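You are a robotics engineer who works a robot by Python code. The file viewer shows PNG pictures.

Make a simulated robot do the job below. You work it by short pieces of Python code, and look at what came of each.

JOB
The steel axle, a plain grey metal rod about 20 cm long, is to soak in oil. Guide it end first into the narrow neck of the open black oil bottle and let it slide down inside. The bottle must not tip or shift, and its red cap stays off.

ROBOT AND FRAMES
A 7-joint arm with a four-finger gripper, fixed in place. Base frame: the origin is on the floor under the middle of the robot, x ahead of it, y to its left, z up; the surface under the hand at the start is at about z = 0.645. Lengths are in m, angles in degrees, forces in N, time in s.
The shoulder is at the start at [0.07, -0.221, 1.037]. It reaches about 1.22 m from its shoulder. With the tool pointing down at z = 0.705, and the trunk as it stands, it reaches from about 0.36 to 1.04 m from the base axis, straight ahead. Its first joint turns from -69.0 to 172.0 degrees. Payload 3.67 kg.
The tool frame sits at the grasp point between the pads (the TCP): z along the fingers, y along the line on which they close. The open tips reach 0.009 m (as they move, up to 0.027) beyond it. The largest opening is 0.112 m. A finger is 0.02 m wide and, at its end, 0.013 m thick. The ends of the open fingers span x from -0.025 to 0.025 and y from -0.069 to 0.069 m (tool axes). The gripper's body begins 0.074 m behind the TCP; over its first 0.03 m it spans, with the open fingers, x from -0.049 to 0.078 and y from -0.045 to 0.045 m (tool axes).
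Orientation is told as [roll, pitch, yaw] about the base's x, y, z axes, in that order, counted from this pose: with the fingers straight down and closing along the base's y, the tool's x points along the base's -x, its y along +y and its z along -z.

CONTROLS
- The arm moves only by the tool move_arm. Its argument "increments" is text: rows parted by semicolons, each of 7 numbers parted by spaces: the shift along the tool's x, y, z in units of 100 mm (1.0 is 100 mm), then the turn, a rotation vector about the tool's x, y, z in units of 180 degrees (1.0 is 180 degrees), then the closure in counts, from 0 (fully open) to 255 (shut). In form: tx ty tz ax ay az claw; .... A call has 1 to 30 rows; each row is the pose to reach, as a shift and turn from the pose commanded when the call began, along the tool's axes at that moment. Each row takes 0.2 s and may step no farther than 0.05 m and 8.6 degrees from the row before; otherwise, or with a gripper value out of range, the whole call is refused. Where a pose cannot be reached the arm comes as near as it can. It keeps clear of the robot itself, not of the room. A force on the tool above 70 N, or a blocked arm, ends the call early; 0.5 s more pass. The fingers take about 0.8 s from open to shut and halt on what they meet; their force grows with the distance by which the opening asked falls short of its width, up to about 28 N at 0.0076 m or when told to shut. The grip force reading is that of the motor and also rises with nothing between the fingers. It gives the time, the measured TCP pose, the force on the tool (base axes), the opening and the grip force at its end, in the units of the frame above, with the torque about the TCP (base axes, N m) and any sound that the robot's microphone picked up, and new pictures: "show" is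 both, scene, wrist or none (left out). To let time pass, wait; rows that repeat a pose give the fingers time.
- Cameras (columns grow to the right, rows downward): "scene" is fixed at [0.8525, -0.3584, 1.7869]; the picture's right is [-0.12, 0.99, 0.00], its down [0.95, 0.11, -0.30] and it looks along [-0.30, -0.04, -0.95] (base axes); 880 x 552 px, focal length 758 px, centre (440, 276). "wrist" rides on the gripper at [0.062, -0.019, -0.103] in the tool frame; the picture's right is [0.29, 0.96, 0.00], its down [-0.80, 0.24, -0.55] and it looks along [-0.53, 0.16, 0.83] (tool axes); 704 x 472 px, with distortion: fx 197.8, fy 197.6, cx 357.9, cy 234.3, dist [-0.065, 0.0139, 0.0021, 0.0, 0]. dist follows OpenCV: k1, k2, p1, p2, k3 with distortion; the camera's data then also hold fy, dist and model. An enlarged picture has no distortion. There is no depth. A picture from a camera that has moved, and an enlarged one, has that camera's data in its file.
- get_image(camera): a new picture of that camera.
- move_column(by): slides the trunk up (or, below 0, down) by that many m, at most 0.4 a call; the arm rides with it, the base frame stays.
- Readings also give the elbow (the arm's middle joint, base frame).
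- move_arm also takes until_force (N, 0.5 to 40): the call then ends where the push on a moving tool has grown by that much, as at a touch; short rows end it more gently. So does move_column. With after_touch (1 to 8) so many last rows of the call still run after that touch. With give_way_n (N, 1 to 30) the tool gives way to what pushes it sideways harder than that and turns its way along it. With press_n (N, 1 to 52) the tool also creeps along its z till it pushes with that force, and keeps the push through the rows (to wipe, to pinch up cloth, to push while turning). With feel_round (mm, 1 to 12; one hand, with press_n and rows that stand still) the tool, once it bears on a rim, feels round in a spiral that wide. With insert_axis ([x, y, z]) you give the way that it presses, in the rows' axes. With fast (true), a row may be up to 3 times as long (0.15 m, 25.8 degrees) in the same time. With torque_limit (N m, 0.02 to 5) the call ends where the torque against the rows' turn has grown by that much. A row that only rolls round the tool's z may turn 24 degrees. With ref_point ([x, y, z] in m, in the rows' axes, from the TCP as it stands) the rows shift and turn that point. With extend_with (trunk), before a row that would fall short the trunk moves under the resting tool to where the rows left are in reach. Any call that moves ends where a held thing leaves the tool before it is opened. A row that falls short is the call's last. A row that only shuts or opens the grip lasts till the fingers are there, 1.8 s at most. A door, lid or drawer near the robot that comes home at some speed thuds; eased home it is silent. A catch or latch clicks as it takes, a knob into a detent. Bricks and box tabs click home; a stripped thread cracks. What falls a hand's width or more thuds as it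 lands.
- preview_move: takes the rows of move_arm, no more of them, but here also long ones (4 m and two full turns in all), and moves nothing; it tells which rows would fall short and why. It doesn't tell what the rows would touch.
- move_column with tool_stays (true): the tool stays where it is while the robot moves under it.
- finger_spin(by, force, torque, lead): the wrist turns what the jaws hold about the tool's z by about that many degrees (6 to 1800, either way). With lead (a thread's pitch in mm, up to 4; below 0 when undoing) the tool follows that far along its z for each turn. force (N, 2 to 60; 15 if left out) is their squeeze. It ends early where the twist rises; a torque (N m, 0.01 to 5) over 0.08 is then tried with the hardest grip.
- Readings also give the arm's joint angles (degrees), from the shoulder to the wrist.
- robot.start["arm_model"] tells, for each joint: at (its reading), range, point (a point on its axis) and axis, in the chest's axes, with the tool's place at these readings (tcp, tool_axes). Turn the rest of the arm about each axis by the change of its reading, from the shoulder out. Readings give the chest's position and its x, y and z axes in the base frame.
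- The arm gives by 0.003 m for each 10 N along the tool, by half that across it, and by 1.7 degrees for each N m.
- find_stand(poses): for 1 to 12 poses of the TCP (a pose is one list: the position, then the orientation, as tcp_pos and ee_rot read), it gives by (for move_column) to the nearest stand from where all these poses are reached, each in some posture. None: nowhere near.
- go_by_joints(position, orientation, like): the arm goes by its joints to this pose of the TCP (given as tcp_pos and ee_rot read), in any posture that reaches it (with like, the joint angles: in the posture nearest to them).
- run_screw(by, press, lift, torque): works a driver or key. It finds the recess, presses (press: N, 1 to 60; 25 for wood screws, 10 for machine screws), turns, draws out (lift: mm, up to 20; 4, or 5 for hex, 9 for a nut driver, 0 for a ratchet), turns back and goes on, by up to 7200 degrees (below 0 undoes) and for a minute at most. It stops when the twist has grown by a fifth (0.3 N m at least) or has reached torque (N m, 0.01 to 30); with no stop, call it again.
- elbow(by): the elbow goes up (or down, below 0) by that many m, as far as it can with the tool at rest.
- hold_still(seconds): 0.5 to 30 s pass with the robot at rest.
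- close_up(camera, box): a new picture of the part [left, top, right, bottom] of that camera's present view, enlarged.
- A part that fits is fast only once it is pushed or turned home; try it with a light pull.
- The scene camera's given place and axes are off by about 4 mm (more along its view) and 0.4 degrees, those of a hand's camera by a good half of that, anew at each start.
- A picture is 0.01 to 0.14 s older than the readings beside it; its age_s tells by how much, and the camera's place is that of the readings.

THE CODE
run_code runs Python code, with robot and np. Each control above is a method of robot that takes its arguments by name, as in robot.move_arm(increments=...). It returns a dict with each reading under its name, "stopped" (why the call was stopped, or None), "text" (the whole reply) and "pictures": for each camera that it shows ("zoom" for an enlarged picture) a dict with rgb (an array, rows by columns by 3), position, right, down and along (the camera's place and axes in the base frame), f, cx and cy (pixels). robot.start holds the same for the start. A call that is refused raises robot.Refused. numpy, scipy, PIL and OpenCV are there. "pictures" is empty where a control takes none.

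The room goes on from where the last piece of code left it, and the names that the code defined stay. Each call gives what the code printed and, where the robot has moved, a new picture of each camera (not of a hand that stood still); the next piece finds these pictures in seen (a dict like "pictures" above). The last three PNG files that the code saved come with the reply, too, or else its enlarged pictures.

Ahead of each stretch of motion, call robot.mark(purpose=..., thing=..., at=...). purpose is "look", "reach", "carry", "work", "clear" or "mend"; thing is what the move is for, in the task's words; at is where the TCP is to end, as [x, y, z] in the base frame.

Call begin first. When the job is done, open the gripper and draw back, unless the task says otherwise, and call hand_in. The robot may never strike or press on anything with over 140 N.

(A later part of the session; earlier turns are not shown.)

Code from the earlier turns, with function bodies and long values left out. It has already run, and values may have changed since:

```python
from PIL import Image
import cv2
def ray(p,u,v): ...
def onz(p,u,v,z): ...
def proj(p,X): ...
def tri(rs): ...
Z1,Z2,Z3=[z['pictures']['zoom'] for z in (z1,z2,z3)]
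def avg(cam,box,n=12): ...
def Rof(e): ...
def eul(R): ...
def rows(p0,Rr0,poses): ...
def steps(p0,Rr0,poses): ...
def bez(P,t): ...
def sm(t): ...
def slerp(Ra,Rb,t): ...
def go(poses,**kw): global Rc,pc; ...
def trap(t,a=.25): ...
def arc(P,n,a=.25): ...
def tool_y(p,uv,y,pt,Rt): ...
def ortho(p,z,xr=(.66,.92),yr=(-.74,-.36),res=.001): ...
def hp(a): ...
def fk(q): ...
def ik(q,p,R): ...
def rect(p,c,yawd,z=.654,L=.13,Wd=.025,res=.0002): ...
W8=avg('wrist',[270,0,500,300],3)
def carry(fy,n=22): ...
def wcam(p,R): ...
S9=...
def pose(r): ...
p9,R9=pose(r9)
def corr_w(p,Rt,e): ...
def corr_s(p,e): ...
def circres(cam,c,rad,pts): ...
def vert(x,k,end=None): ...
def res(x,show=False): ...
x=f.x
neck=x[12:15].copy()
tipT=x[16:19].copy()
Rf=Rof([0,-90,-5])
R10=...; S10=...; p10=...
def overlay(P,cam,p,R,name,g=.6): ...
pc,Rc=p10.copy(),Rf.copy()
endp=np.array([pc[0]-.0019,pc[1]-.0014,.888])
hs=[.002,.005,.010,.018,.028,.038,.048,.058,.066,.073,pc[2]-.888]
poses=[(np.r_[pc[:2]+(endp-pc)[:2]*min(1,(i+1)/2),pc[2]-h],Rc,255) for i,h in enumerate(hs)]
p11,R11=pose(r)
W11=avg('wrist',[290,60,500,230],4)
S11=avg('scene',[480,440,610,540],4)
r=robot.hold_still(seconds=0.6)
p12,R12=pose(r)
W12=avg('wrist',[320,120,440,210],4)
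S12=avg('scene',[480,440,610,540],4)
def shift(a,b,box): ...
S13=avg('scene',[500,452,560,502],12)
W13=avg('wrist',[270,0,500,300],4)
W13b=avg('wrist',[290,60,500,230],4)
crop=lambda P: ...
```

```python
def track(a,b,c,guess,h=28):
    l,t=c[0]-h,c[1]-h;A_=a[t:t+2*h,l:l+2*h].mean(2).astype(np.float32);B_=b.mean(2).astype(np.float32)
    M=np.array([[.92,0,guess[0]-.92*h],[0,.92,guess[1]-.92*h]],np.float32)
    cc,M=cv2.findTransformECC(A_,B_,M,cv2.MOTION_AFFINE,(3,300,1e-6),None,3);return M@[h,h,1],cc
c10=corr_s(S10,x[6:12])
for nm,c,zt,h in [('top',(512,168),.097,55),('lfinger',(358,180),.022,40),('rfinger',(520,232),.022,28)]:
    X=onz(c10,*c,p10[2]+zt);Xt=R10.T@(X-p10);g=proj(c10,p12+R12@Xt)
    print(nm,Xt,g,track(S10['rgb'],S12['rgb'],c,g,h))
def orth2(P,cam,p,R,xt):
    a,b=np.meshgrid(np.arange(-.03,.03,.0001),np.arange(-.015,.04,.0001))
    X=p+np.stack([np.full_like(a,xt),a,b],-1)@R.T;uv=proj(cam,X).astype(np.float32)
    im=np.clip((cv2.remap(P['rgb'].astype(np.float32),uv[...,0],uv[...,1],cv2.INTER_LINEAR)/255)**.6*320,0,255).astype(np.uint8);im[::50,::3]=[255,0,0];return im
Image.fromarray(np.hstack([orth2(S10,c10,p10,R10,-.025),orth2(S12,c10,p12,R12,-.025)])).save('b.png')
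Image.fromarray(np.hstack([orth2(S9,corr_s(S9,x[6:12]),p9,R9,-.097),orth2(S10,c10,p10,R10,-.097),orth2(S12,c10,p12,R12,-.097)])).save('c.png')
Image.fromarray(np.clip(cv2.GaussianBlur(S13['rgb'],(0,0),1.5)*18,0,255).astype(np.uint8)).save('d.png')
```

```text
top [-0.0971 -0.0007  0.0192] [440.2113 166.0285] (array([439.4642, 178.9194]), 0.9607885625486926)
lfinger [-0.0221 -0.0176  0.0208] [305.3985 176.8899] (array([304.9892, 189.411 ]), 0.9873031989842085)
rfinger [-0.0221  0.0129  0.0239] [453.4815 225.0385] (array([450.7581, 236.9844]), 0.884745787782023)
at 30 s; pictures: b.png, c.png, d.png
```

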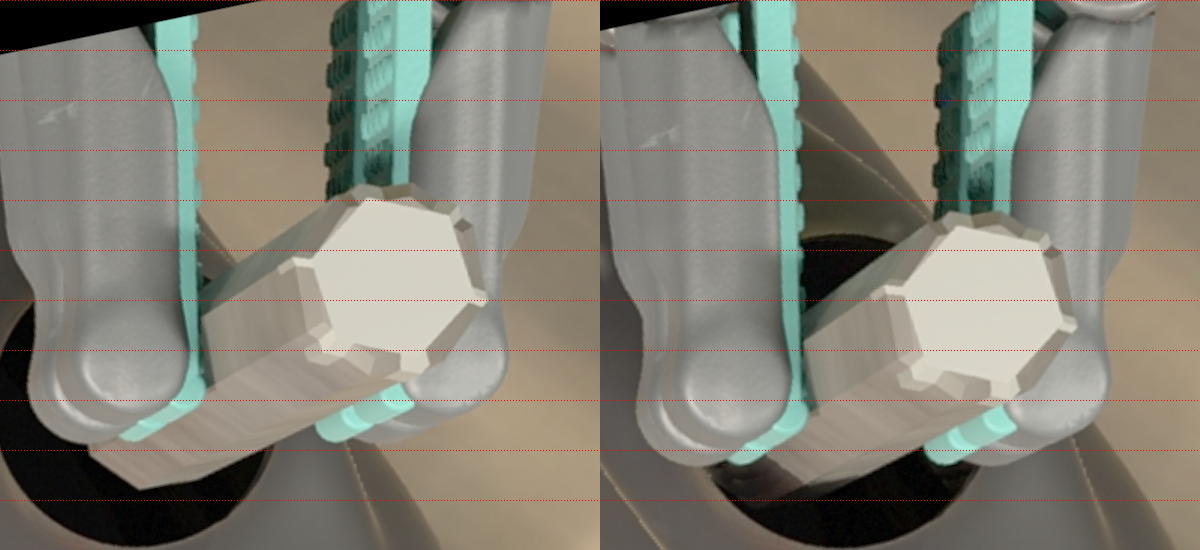

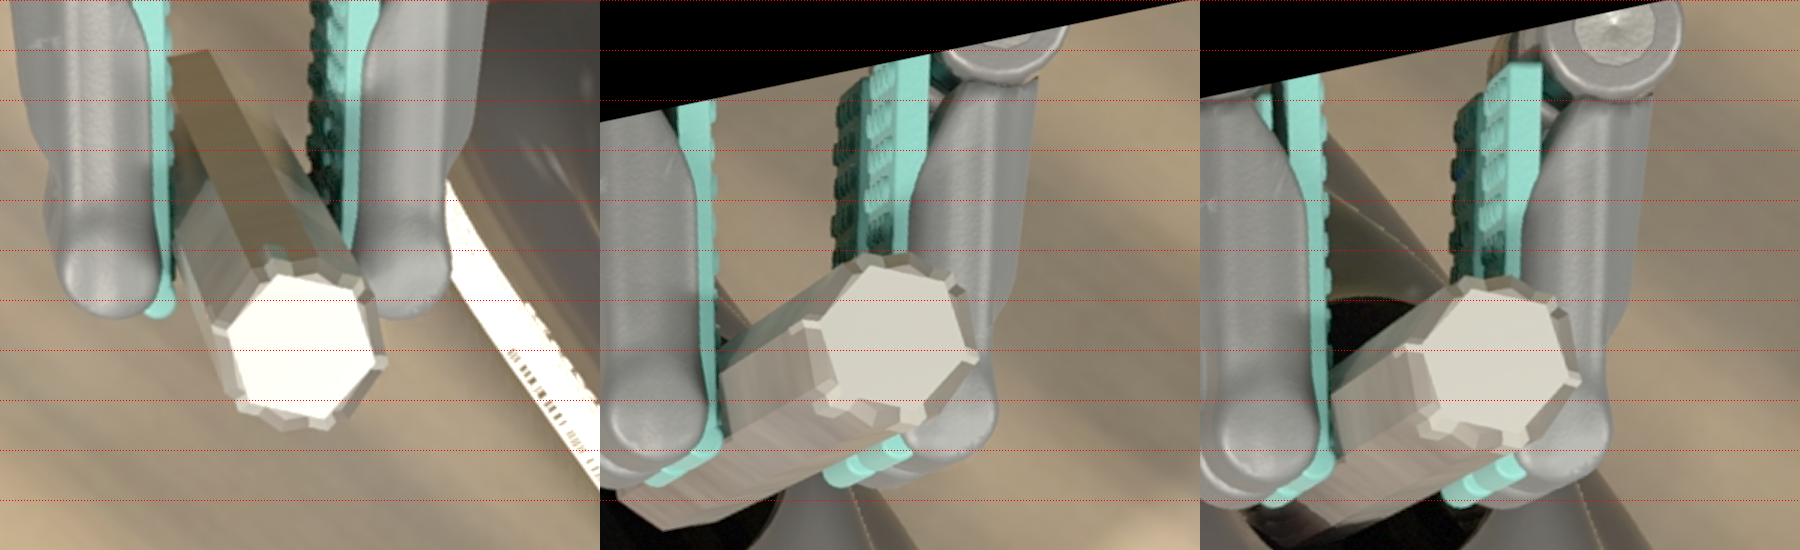

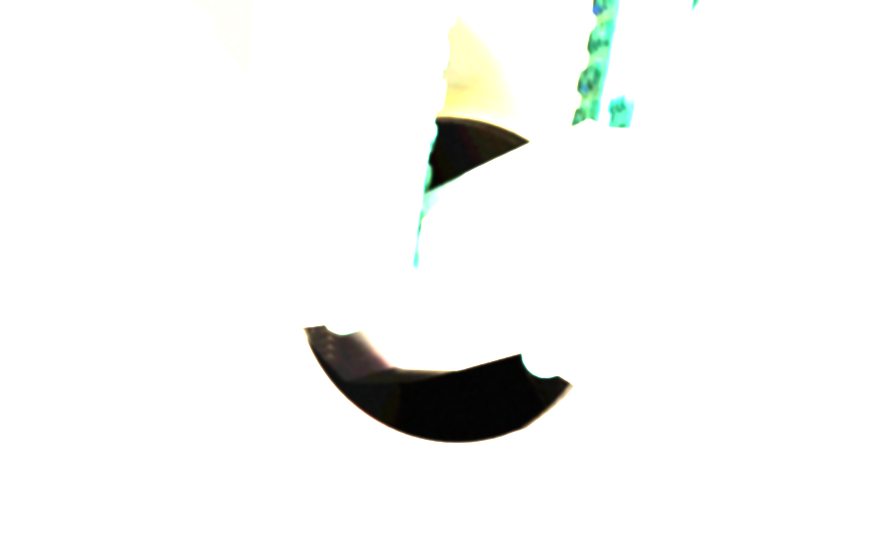

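```python
pc,Rc=p12.copy(),Rf.copy()
r=go([(pc,Rc,220),(pc,Rc,202),(pc,Rc,202)]);r14=r
p14,R14=pose(r)
W14=avg('wrist',[270,60,500,300],4);S14=avg('scene',[480,440,610,540],4)
overlay(S14,corr_s(S14,x[6:12]),p14,R14,'b.png');overlay(W14,corr_w(W14,R14,x[:6]),p14,R14,'c.png',.45)
print('bottle',shift(S10['rgb'],S14['rgb'],(200,330,540,500)),shift(S10['rgb'],S14['rgb'],(90,20,220,300)))
```

```text
max step (np.float64(0.0), np.float64(0.0))
time: 31.4
tcp_pos: [0.773, -0.2583, 0.8931]
ee_rot: [140.2, -90.0, -145.3]
wrist_force: [0.2, 0.2, 0.8]
mean force: [-0.06, 0.21, -0.87]
moment: [0.01, 0.01, -0.03]
grip_width: 0.0229
grip_force: 0.1
joint angles: [132.8, -7.3, -6.5, 128.1, 6.0, 84.1, 9.1]
elbow: [0.4727, -0.1625, 1.3612]
joints allow a turn about the tool's z of: [290.0, -20.0]
trunk travel left (down, up): [-0.485, 0.355]
chest position: [0.0016, -0.0008, 1.0373]
chest axes: [[1.0, 0.0, -0.0002], [0.0, 1.0, 0.0003], [0.0002, -0.0003, 1.0]]
heard: thud
bottle (array([-0.  , -0.02]), 1.0) (array([-0.02, -0.01]), 1.0)
at 32 s; pictures: scene, wrist, b.png, c.png
```

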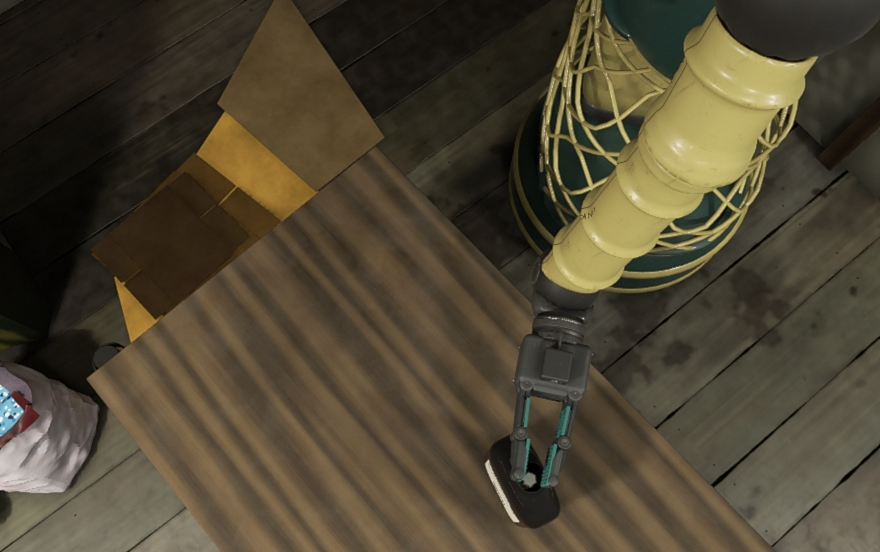

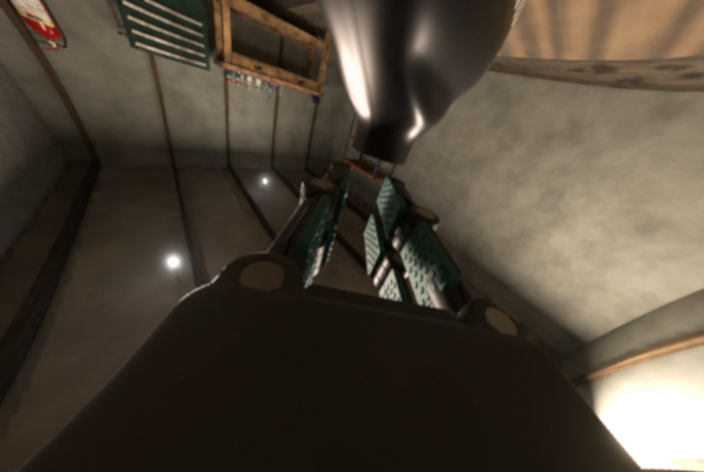

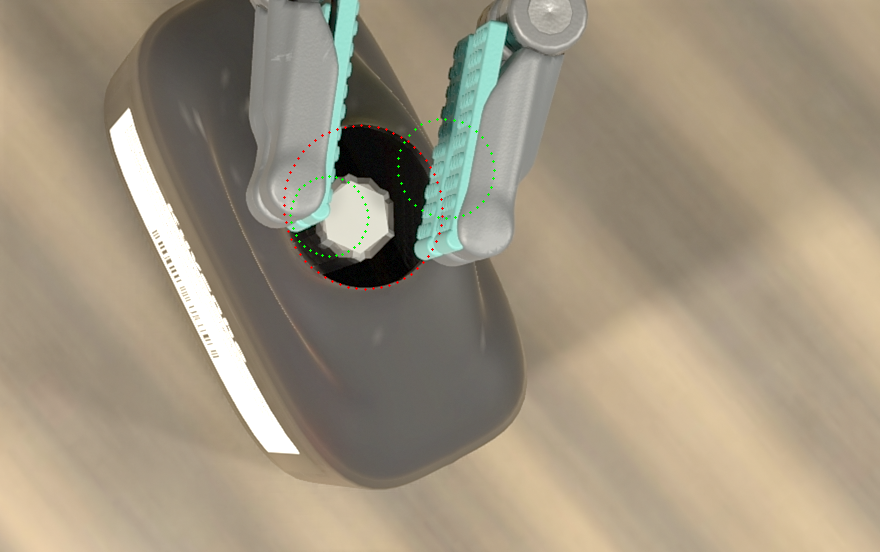

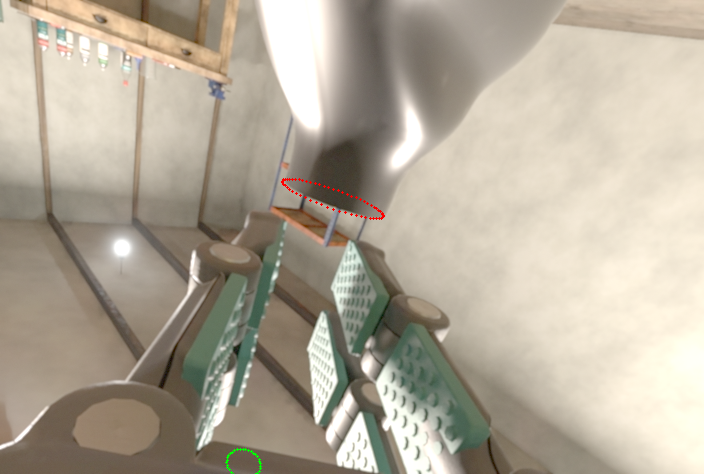

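```python
endp=pc+[-.06,0,.12];n=8
robot.mark(purpose='clear',thing='oil bottle',at=list(endp))
P=arc([pc,pc+[0,0,.05],endp],n,.35)
poses=[(P[i],Rc,202*(1-sm((i-1)/(n-2)))) for i in range(n)]
print(robot.preview_move(increments=rows(pc,Rc,poses))['text'])
r=go(poses)
S15=avg('scene',[450,420,600,540],4)
print('bottle shift px',shift(Z2['rgb'],S15['rgb'],(330,350,630,520)),shift(Z2['rgb'],S15['rgb'],(230,40,480,190)))
Image.fromarray(np.clip((S15['rgb']/255)**.6*330,0,255).astype(np.uint8)).save('b.png')
```

```text
every row is in reach
max step (np.float64(0.02629166929933788), np.float64(0.0))
time: 33.7
tcp_pos: [0.7121, -0.259, 1.0137]
ee_rot: [-56.6, -89.7, 51.5]
wrist_force: [-0.7, 0.0, -0.2]
moment: [-0.01, -0.03, 0.04]
grip_width: 0.1115
grip_force: 0.1
joint angles: [150.6, -8.1, -6.6, 138.8, 3.3, 76.9, 9.3]
elbow: [0.3543, -0.1514, 1.4703]
joints allow a turn about the tool's z of: [250.0, -10.0]
trunk travel left (down, up): [-0.485, 0.355]
chest position: [0.0016, -0.0007, 1.0373]
chest axes: [[1.0, 0.0, -0.0002], [0.0, 1.0, 0.0002], [0.0002, -0.0002, 1.0]]
bottle shift px (array([-0.02, -0.03]), 1.0) (array([-0.02, -0.03]), 1.0)
at 34 s; pictures: scene, wrist, b.png
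```

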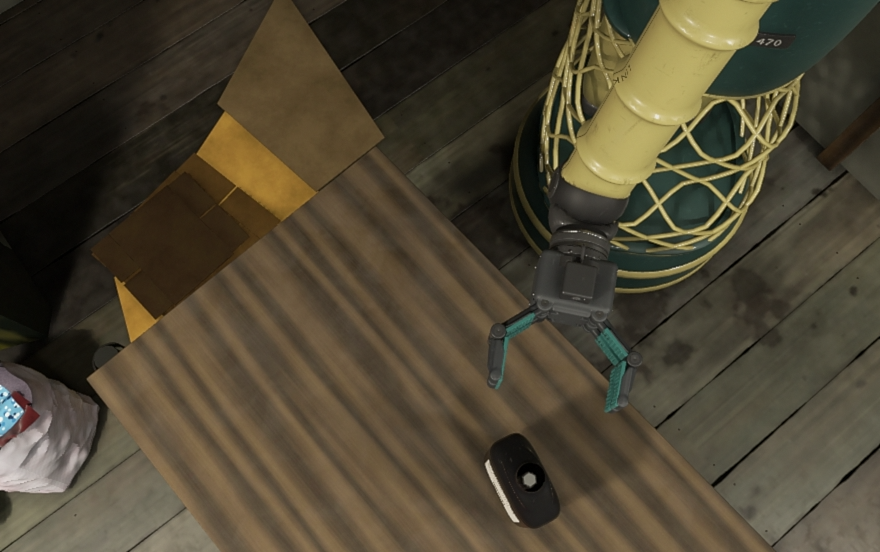

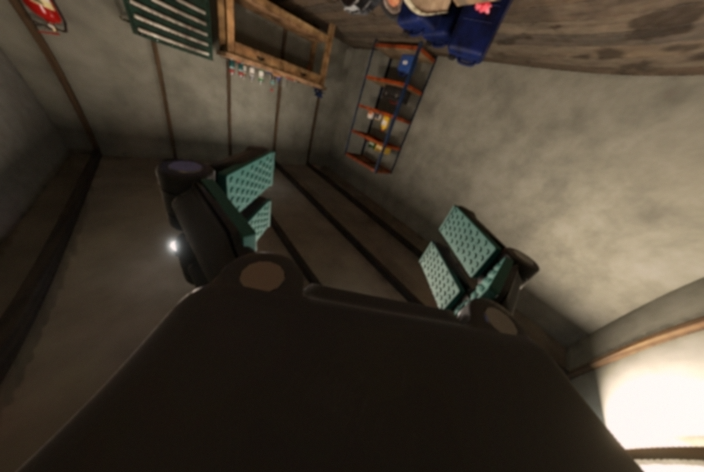

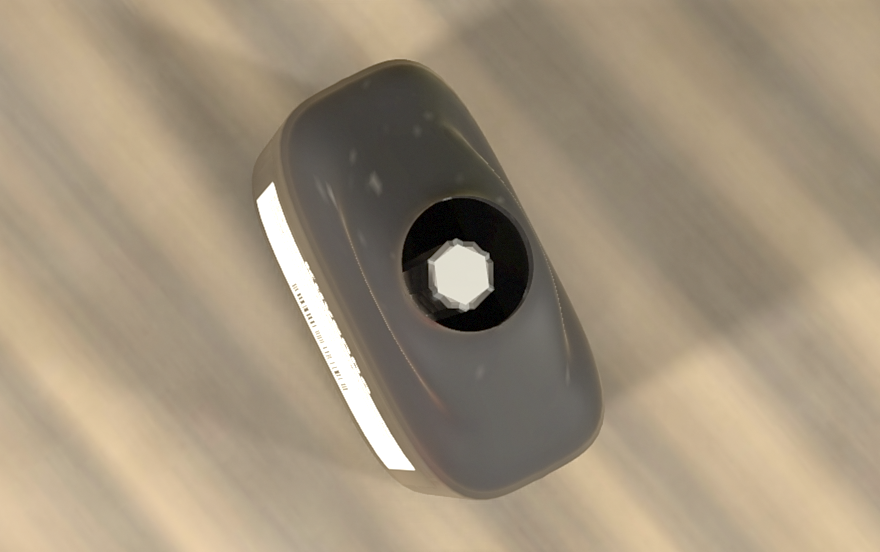

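Request:
hand_in()

```text
Handed in.
```

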